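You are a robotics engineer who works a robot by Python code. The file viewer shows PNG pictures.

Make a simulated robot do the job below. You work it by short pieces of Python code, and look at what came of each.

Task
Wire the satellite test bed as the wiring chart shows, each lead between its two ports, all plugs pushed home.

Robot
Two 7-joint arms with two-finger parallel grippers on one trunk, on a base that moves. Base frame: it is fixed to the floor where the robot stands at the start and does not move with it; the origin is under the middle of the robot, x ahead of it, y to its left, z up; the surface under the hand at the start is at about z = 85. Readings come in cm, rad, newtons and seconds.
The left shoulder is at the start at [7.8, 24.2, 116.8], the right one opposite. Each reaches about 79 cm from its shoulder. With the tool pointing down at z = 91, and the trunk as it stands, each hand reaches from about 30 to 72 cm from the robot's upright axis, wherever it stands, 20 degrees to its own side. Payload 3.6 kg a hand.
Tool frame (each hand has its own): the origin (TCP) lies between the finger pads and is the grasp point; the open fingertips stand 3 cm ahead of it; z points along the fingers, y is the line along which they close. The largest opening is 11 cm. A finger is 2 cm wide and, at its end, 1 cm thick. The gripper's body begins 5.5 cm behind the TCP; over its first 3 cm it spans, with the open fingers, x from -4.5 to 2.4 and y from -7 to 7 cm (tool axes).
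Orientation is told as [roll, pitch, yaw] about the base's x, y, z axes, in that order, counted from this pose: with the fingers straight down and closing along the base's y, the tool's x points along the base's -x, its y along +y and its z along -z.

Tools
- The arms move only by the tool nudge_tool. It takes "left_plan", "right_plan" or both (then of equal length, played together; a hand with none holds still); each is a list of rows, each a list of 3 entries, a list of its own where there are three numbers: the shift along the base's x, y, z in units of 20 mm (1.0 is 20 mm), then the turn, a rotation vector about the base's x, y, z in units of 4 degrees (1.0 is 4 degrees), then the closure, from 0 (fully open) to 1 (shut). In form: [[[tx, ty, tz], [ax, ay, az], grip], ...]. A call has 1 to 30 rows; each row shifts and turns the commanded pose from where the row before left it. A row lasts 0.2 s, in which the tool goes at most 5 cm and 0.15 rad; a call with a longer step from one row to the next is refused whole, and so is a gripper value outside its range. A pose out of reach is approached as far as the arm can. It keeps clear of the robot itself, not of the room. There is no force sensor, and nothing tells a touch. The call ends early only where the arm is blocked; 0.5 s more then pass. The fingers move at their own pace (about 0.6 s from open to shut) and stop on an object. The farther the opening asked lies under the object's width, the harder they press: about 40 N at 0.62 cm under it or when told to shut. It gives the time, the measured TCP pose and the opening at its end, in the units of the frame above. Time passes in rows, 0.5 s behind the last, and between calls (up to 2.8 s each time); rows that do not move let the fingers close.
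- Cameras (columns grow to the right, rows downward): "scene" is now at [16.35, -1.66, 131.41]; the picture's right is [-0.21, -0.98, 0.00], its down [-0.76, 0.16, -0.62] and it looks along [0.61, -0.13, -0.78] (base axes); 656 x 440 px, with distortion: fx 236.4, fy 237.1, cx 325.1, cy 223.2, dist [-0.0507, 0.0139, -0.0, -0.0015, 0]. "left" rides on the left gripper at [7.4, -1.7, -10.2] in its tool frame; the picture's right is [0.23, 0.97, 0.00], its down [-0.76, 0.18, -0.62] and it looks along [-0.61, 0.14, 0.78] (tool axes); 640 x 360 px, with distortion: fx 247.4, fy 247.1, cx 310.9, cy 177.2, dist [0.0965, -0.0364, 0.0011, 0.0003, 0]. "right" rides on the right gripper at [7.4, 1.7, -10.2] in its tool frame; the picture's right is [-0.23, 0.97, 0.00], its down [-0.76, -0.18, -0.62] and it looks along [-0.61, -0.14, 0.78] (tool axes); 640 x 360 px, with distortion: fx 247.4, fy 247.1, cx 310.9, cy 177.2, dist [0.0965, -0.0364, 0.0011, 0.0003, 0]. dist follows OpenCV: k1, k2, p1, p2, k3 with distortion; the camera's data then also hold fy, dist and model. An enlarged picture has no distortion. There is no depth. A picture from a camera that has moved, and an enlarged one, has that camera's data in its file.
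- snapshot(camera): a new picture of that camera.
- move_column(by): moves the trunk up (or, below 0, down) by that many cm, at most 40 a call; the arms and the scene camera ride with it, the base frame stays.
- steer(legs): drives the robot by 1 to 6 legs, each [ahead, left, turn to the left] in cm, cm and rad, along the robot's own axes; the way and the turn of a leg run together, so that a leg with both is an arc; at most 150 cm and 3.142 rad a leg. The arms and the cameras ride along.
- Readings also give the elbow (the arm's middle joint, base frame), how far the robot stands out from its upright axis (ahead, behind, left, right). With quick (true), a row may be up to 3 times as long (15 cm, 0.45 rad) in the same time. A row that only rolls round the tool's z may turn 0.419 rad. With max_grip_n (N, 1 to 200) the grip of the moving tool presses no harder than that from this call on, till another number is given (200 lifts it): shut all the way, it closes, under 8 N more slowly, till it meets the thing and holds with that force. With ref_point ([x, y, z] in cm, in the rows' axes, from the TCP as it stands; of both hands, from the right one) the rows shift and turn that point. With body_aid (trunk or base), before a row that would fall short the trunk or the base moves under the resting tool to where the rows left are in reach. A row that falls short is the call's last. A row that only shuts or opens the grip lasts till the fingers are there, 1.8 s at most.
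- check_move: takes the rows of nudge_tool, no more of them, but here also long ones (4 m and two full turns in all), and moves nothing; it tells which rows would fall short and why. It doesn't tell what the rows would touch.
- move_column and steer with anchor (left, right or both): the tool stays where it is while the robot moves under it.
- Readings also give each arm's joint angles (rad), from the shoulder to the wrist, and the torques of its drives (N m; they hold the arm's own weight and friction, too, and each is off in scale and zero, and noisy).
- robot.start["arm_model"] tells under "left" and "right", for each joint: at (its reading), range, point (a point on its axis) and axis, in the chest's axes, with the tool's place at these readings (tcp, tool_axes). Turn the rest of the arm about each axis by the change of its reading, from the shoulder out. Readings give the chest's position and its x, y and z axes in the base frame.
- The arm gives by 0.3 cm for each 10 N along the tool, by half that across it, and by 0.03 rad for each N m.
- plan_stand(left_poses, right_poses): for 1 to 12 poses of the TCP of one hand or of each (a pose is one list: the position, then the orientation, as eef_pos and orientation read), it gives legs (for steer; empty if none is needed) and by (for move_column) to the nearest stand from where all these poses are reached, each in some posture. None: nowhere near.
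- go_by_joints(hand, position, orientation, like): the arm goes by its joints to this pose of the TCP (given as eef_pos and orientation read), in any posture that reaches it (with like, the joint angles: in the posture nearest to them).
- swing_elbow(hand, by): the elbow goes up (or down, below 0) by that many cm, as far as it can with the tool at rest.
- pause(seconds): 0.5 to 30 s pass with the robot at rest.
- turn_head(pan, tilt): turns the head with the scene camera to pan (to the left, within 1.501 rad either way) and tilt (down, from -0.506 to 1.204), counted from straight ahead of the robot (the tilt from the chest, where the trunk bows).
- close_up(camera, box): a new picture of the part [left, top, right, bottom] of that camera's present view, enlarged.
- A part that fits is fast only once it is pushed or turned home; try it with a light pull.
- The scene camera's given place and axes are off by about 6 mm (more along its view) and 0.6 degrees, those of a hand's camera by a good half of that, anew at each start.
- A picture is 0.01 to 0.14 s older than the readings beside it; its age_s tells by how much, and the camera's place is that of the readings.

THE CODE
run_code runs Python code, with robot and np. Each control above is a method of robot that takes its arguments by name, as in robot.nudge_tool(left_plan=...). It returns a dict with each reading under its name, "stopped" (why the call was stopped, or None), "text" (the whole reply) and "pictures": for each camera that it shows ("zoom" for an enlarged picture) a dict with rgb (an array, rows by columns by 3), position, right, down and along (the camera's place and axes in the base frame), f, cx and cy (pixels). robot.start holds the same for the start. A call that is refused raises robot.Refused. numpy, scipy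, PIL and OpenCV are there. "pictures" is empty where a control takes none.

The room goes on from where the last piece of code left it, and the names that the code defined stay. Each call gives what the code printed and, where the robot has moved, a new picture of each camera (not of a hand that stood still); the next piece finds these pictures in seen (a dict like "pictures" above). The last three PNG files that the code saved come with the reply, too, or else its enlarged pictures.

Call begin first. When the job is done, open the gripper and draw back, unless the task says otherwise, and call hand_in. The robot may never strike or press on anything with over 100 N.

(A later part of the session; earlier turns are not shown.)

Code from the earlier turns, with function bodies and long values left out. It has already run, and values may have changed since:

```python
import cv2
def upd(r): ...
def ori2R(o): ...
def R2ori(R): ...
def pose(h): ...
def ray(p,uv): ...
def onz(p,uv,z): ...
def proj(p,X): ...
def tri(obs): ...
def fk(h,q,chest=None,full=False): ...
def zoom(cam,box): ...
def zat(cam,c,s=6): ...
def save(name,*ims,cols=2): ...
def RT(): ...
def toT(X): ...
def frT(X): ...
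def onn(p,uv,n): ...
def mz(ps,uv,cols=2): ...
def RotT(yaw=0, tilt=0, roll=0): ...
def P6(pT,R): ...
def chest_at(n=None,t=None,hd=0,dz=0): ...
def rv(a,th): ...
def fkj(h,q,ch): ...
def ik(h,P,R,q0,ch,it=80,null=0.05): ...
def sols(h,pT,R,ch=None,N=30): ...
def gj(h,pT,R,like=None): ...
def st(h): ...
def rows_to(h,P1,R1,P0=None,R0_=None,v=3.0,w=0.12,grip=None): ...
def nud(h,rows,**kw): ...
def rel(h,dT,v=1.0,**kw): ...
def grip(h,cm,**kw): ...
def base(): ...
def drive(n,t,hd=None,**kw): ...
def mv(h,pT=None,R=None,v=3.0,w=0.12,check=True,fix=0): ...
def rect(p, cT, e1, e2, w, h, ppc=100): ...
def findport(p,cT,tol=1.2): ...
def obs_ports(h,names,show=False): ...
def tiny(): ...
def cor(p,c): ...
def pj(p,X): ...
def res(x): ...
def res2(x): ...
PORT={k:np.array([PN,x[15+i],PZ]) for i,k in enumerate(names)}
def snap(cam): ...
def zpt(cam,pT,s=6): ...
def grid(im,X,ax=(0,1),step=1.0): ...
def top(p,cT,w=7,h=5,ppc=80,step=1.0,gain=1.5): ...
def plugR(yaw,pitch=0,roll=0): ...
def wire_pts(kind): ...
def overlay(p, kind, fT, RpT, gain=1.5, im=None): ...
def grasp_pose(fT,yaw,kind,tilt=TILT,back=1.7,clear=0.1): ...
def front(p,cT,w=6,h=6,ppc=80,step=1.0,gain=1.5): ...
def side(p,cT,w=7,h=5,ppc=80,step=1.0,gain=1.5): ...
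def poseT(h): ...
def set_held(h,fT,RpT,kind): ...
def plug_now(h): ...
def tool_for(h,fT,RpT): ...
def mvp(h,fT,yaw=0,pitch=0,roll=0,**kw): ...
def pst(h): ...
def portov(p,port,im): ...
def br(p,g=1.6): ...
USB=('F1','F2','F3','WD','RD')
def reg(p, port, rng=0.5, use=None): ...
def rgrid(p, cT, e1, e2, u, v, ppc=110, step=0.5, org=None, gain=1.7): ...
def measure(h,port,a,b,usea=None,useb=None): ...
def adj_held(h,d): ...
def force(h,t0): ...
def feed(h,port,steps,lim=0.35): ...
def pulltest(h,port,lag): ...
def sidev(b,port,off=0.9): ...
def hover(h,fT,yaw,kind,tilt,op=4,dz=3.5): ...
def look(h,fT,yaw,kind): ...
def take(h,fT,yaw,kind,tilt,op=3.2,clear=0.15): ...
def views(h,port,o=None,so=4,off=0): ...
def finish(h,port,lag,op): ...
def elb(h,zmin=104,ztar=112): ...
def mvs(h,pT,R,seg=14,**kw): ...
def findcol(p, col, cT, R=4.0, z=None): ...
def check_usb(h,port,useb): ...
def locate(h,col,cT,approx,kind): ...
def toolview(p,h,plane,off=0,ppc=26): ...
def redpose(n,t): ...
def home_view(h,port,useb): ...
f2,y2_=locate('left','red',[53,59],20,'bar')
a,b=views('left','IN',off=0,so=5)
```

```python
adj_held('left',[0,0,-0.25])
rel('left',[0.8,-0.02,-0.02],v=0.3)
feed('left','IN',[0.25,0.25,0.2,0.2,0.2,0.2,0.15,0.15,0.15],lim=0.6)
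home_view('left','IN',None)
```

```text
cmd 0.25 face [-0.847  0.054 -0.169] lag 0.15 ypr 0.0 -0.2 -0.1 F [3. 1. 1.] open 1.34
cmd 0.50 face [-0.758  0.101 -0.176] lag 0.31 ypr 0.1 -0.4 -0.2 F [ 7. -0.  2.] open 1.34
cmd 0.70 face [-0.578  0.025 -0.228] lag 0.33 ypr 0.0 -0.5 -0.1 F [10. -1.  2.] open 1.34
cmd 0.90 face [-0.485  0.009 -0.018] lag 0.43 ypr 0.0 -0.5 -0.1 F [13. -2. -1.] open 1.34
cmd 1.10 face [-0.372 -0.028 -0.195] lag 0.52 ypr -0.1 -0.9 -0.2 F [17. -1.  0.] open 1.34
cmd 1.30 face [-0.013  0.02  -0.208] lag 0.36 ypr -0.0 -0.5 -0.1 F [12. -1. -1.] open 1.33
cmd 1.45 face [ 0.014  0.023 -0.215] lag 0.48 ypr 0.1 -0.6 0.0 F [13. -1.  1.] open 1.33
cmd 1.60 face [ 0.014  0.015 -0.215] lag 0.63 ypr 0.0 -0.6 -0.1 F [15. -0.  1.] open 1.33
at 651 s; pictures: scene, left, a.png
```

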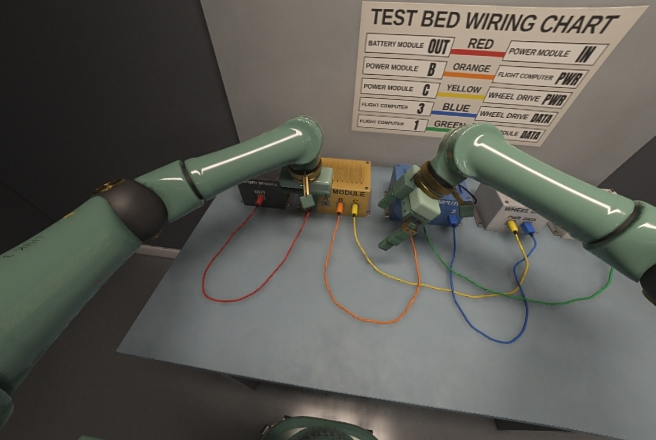

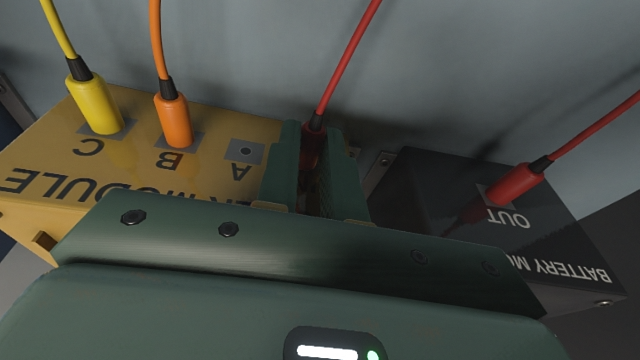

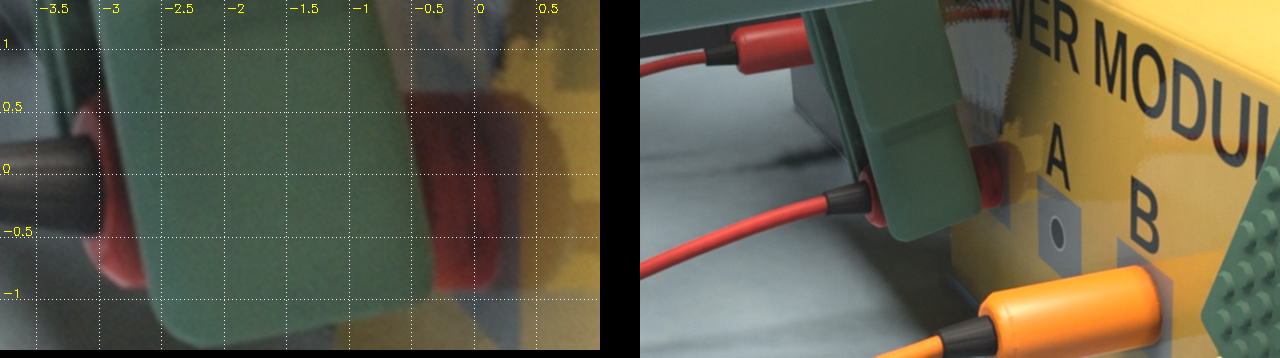

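```python
finish('left','IN',0.6,2.6)
mv('right',[54,35,103],RotT(85,28))
mvs('right',[42,5,112],RotT(15,14))
mv('left',[57,56,105],RotT(-10,12))
grip('left',11)
drive(6.5,45,0)
FIN={}
def inspect(port):
    c=PORT[port];mvs('left',[66.3,c[1]-15,104],RotT(-90,0))
    z=zpt('left',c+[-1.5,0,0],5)
    im=rgrid(z,c+[0,0,0.7 if port in USB else 0],[0,-1,0],[-1,0,0],(-1.5,1.5),(-0.7,3.9),ppc=80,step=1,org=c,gain=1.6)
    cv2.putText(im,port,(5,360),0,0.8,(255,255,255),2);FIN[port]=im
for p_ in['OUT','IN','B','C']: inspect(p_)
drive(6.5,12,0)
for p_ in['FP','F1','F3','WP','WD','RD']:
    try: inspect(p_)
    except Exception as e: print(p_,e)
save('b.png',*FIN.values(),cols=5)
```

```text
0.15 [ 0.017  0.025 -0.21 ] [ 9. -3. -2.]
-0.75 [ 0.011  0.025 -0.219] [-15.   2.   1.]
-0.15 [ 0.012  0.027 -0.217] [-22.   3.   2.]
0.50 [ 0.018  0.025 -0.211] [-3. -1. -2.]
-0.33 [ 0.014  0.028 -0.216] [-15.   2.   1.]
base [ 6.89  45.134  0.054] None
Traceback (most recent call last):
  File "code93", line 14, in <module>
    for p_ in['OUT','IN','B','C']: inspect(p_)
                                   ~~~~~~~^^^^
  File "code93", line 10, in inspect
    c=PORT[port];mvs('left',[66.3,c[1]-15,104],RotT(-90,0))
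                 ~~~^^^^^^^^^^^^^^^^^^^^^^^^^^^^^^^^^^^^^^^
  File "code38", line 9, in mvs
    elb(h);mv(h,P0+(pT-P0)*i/n,Rot.from_rotvec(a*i/n).as_matrix()@Rc,**kw)
           ~~^^^^^^^^^^^^^^^^^^^^^^^^^^^^^^^^^^^^^^^^^^^^^^^^^^^^^^^^^^^^^
  File "code11", line 7, in mv
    if 'every row is in reach' not in c['text']: raise Exception('check: '+c['text'])
                                                 ^^^^^^^^^^^^^^^^^^^^^^^^^^^^^^^^^^^^
Exception: check: left hand would fall short: row 1, 2 (row 1: joint 2 at its end (1 is at the shoulder); short by 0.8 cm and 0.0 rad; no clear posture reaches the last pose from here; it does with the base 10.0 cm ahead and 0.0 to the left; it does with the tool turned by [-0.192, -0.489, 0.0] rad about the base axes; with body_aid the robot looks for a place from which the rows are in reach)
at 671 s; pictures: scene, right, left, a.png
```

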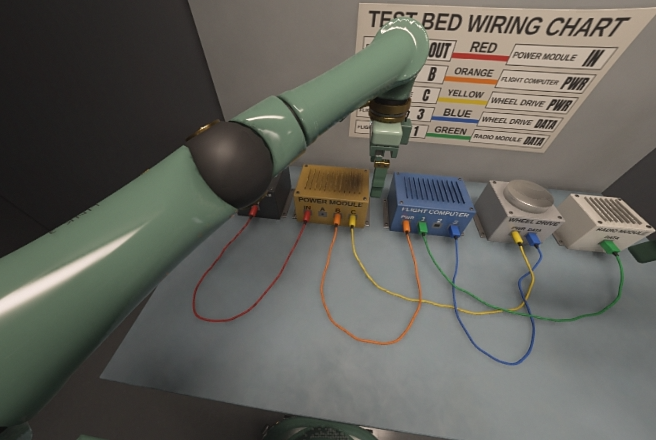

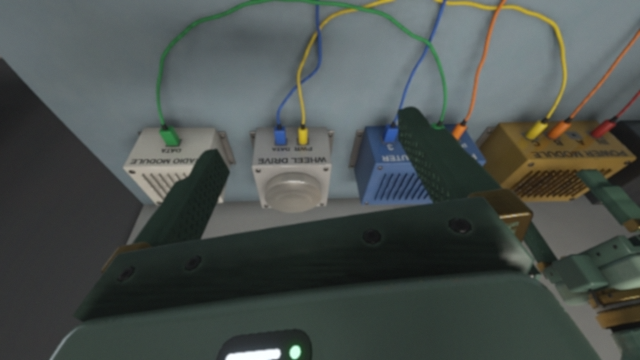

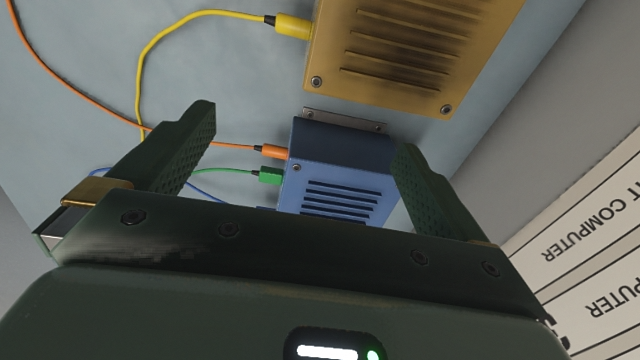

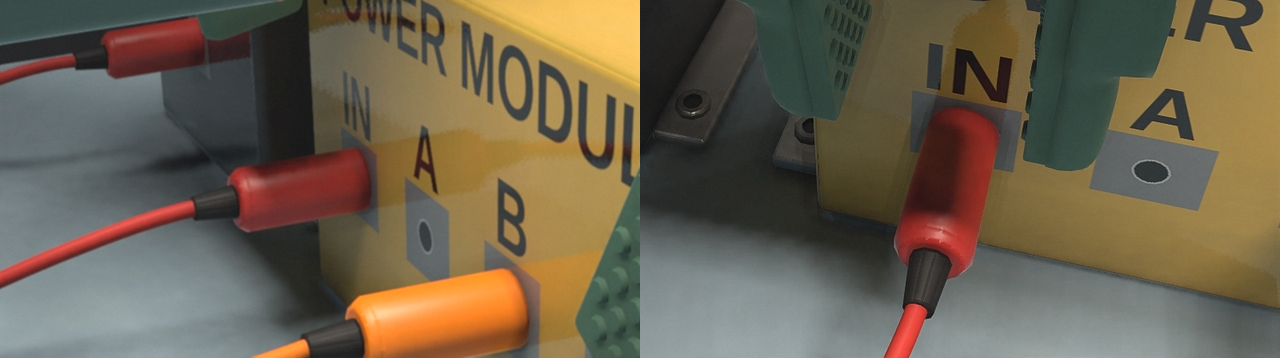

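```python
def inspect(port):
    c=PORT[port];mvs('left',[66.0,c[1]+1,104],RotT(-90,0))
    z=zpt('left',c+[-1.5,0,0],4)
    im=rgrid(z,c+[0,0,0.7 if port in USB else 0],[0,-1,0],[-1,0,0],(-1.5,1.5),(-0.7,3.9),ppc=80,step=1,org=c,gain=1.6)
    cv2.putText(im,port,(5,360),0,0.8,(255,255,255),2);FIN[port]=im
for p_ in['C','B','IN','OUT']: inspect(p_)
mvs('left',[64,58,106],RotT(-90,0))
drive(6.5,8,0)
for p_ in['FP','F1','F3','WP','WD']:
    try: inspect(p_)
    except Exception as e: print(p_,e)
c=PORT['RD'];z=zpt('left',c+[-1.5,0,0],5)
FIN['RD']=rgrid(z,c+[0,0,0.7],[0,-1,0],[-1,0,0],(-1.5,1.5),(-0.7,3.9),ppc=80,step=1,org=c,gain=1.6)
save('b.png',*FIN.values(),cols=5);print(list(FIN))
```

```text
base [ 6.234  7.969 -0.061] None
['OUT', 'IN', 'C', 'B', 'FP', 'F1', 'F3', 'WP', 'WD', 'RD']
at 686 s; pictures: scene, right, left, b.png
```

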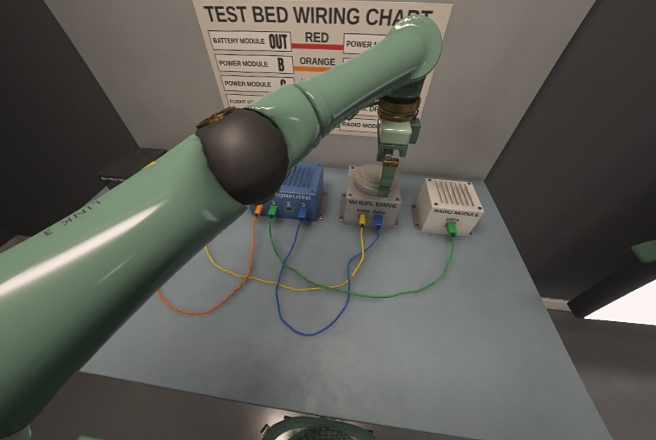

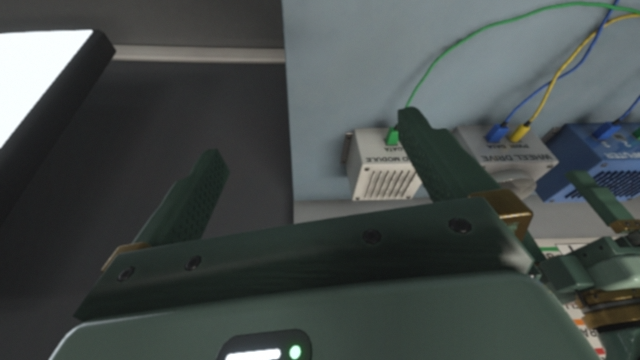

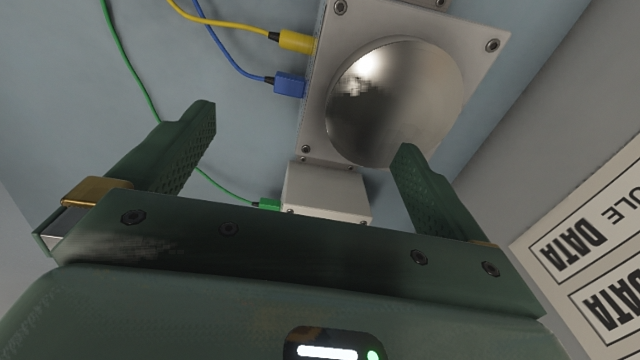

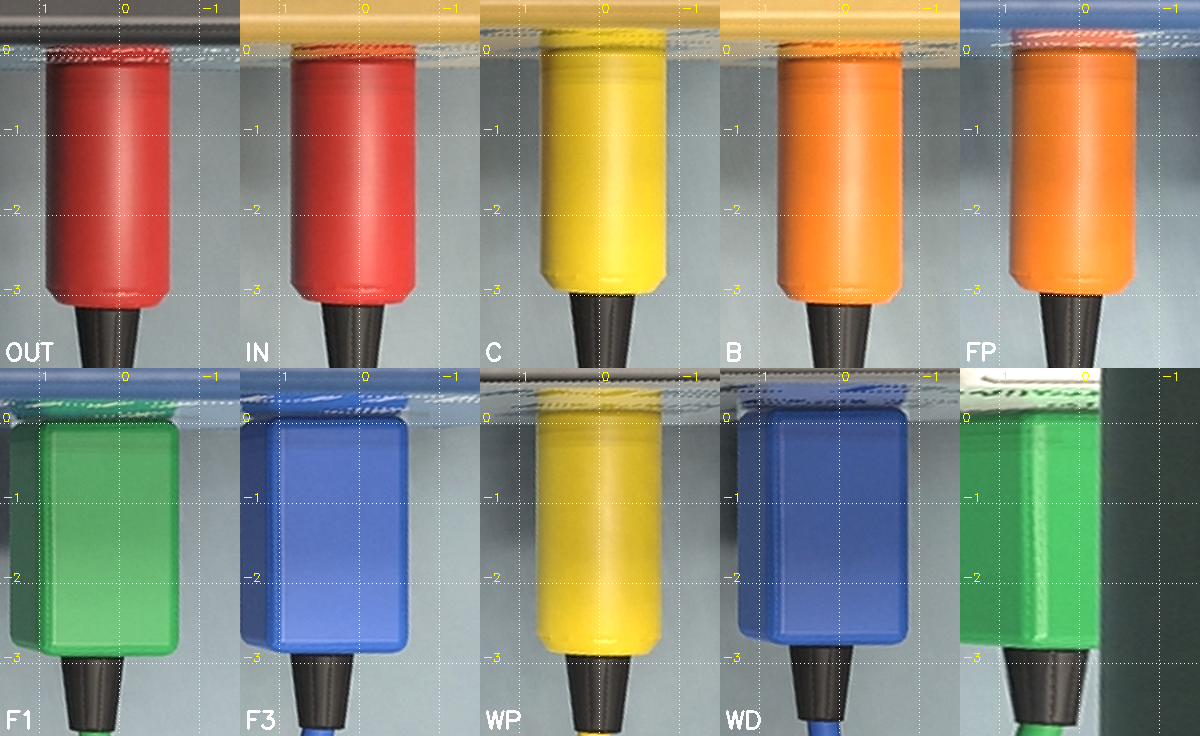

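```python
mvs('left',[58,14,110],RotT(-70,10))
mvs('left',[46,42,114],RotT(-15,14))
drive(-5,25,0)
r=upd(robot.turn_head(pan=0,tilt=0.72));upd(robot.pause(seconds=2))
print(st('left'));print(st('right'))
save('a.png',zpt('scene',[90,25,112],2.8),zpt('scene',[65,59,89],4.6),zpt('scene',[65,26,89],5.5),zpt('scene',[65,-6,89],5))
```

```text
base [-5.148 24.984 -0.175] None
left T[ 34.599  58.953 114.06 ] yaw -14.8 tilt 13.6 roll 0.0 open 10.98 q[ 1.97   1.346 -1.257  2.162  2.597 -2.241  1.401] elbow [ 12.076  78.891 120.03 ]
right T[ 33.723 -15.175 112.07 ] yaw 14.6 tilt 14.2 roll -0.2 open 10.96 q[ 1.929  1.525 -1.276  2.133  2.512 -2.173  1.14 ] elbow [  6.459 -30.369 118.72 ]
at 698 s; pictures: scene, right, left, a.png
```

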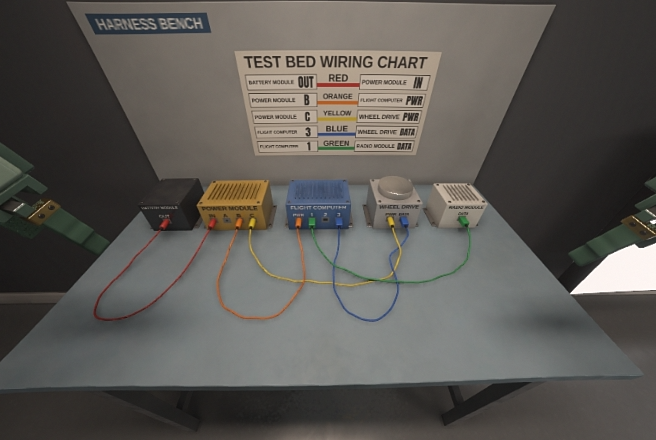

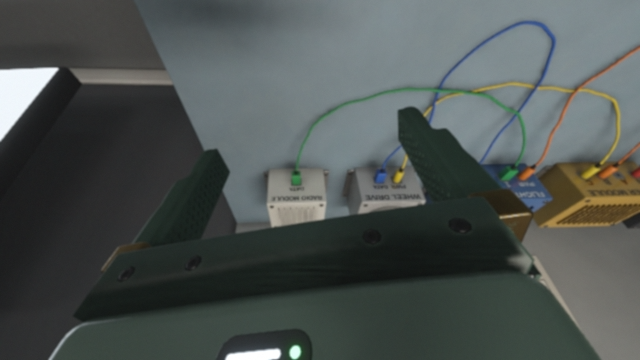

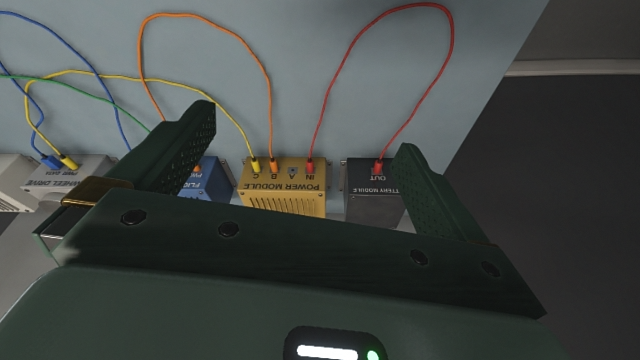

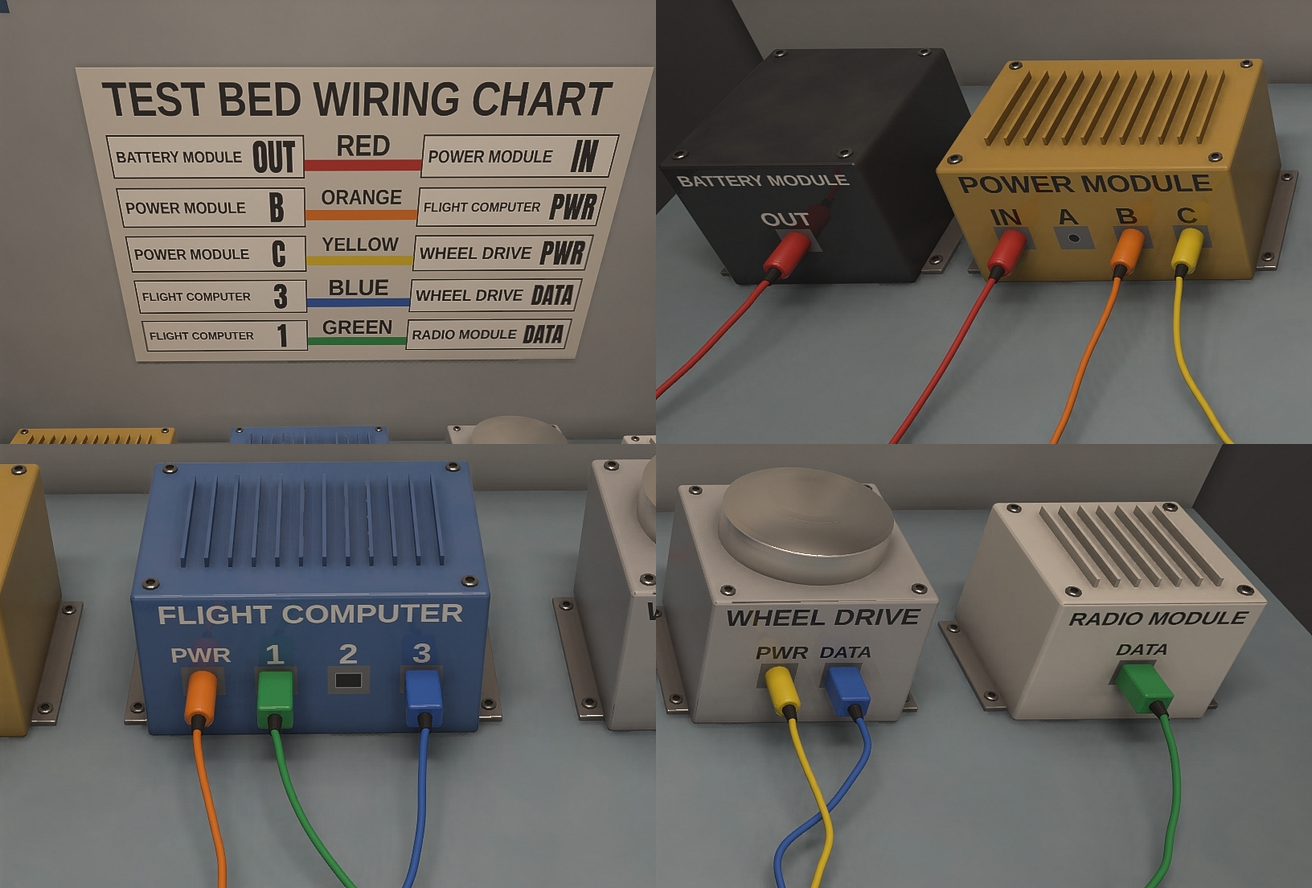

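Request:
hand_in()

```text
Handed in.
```

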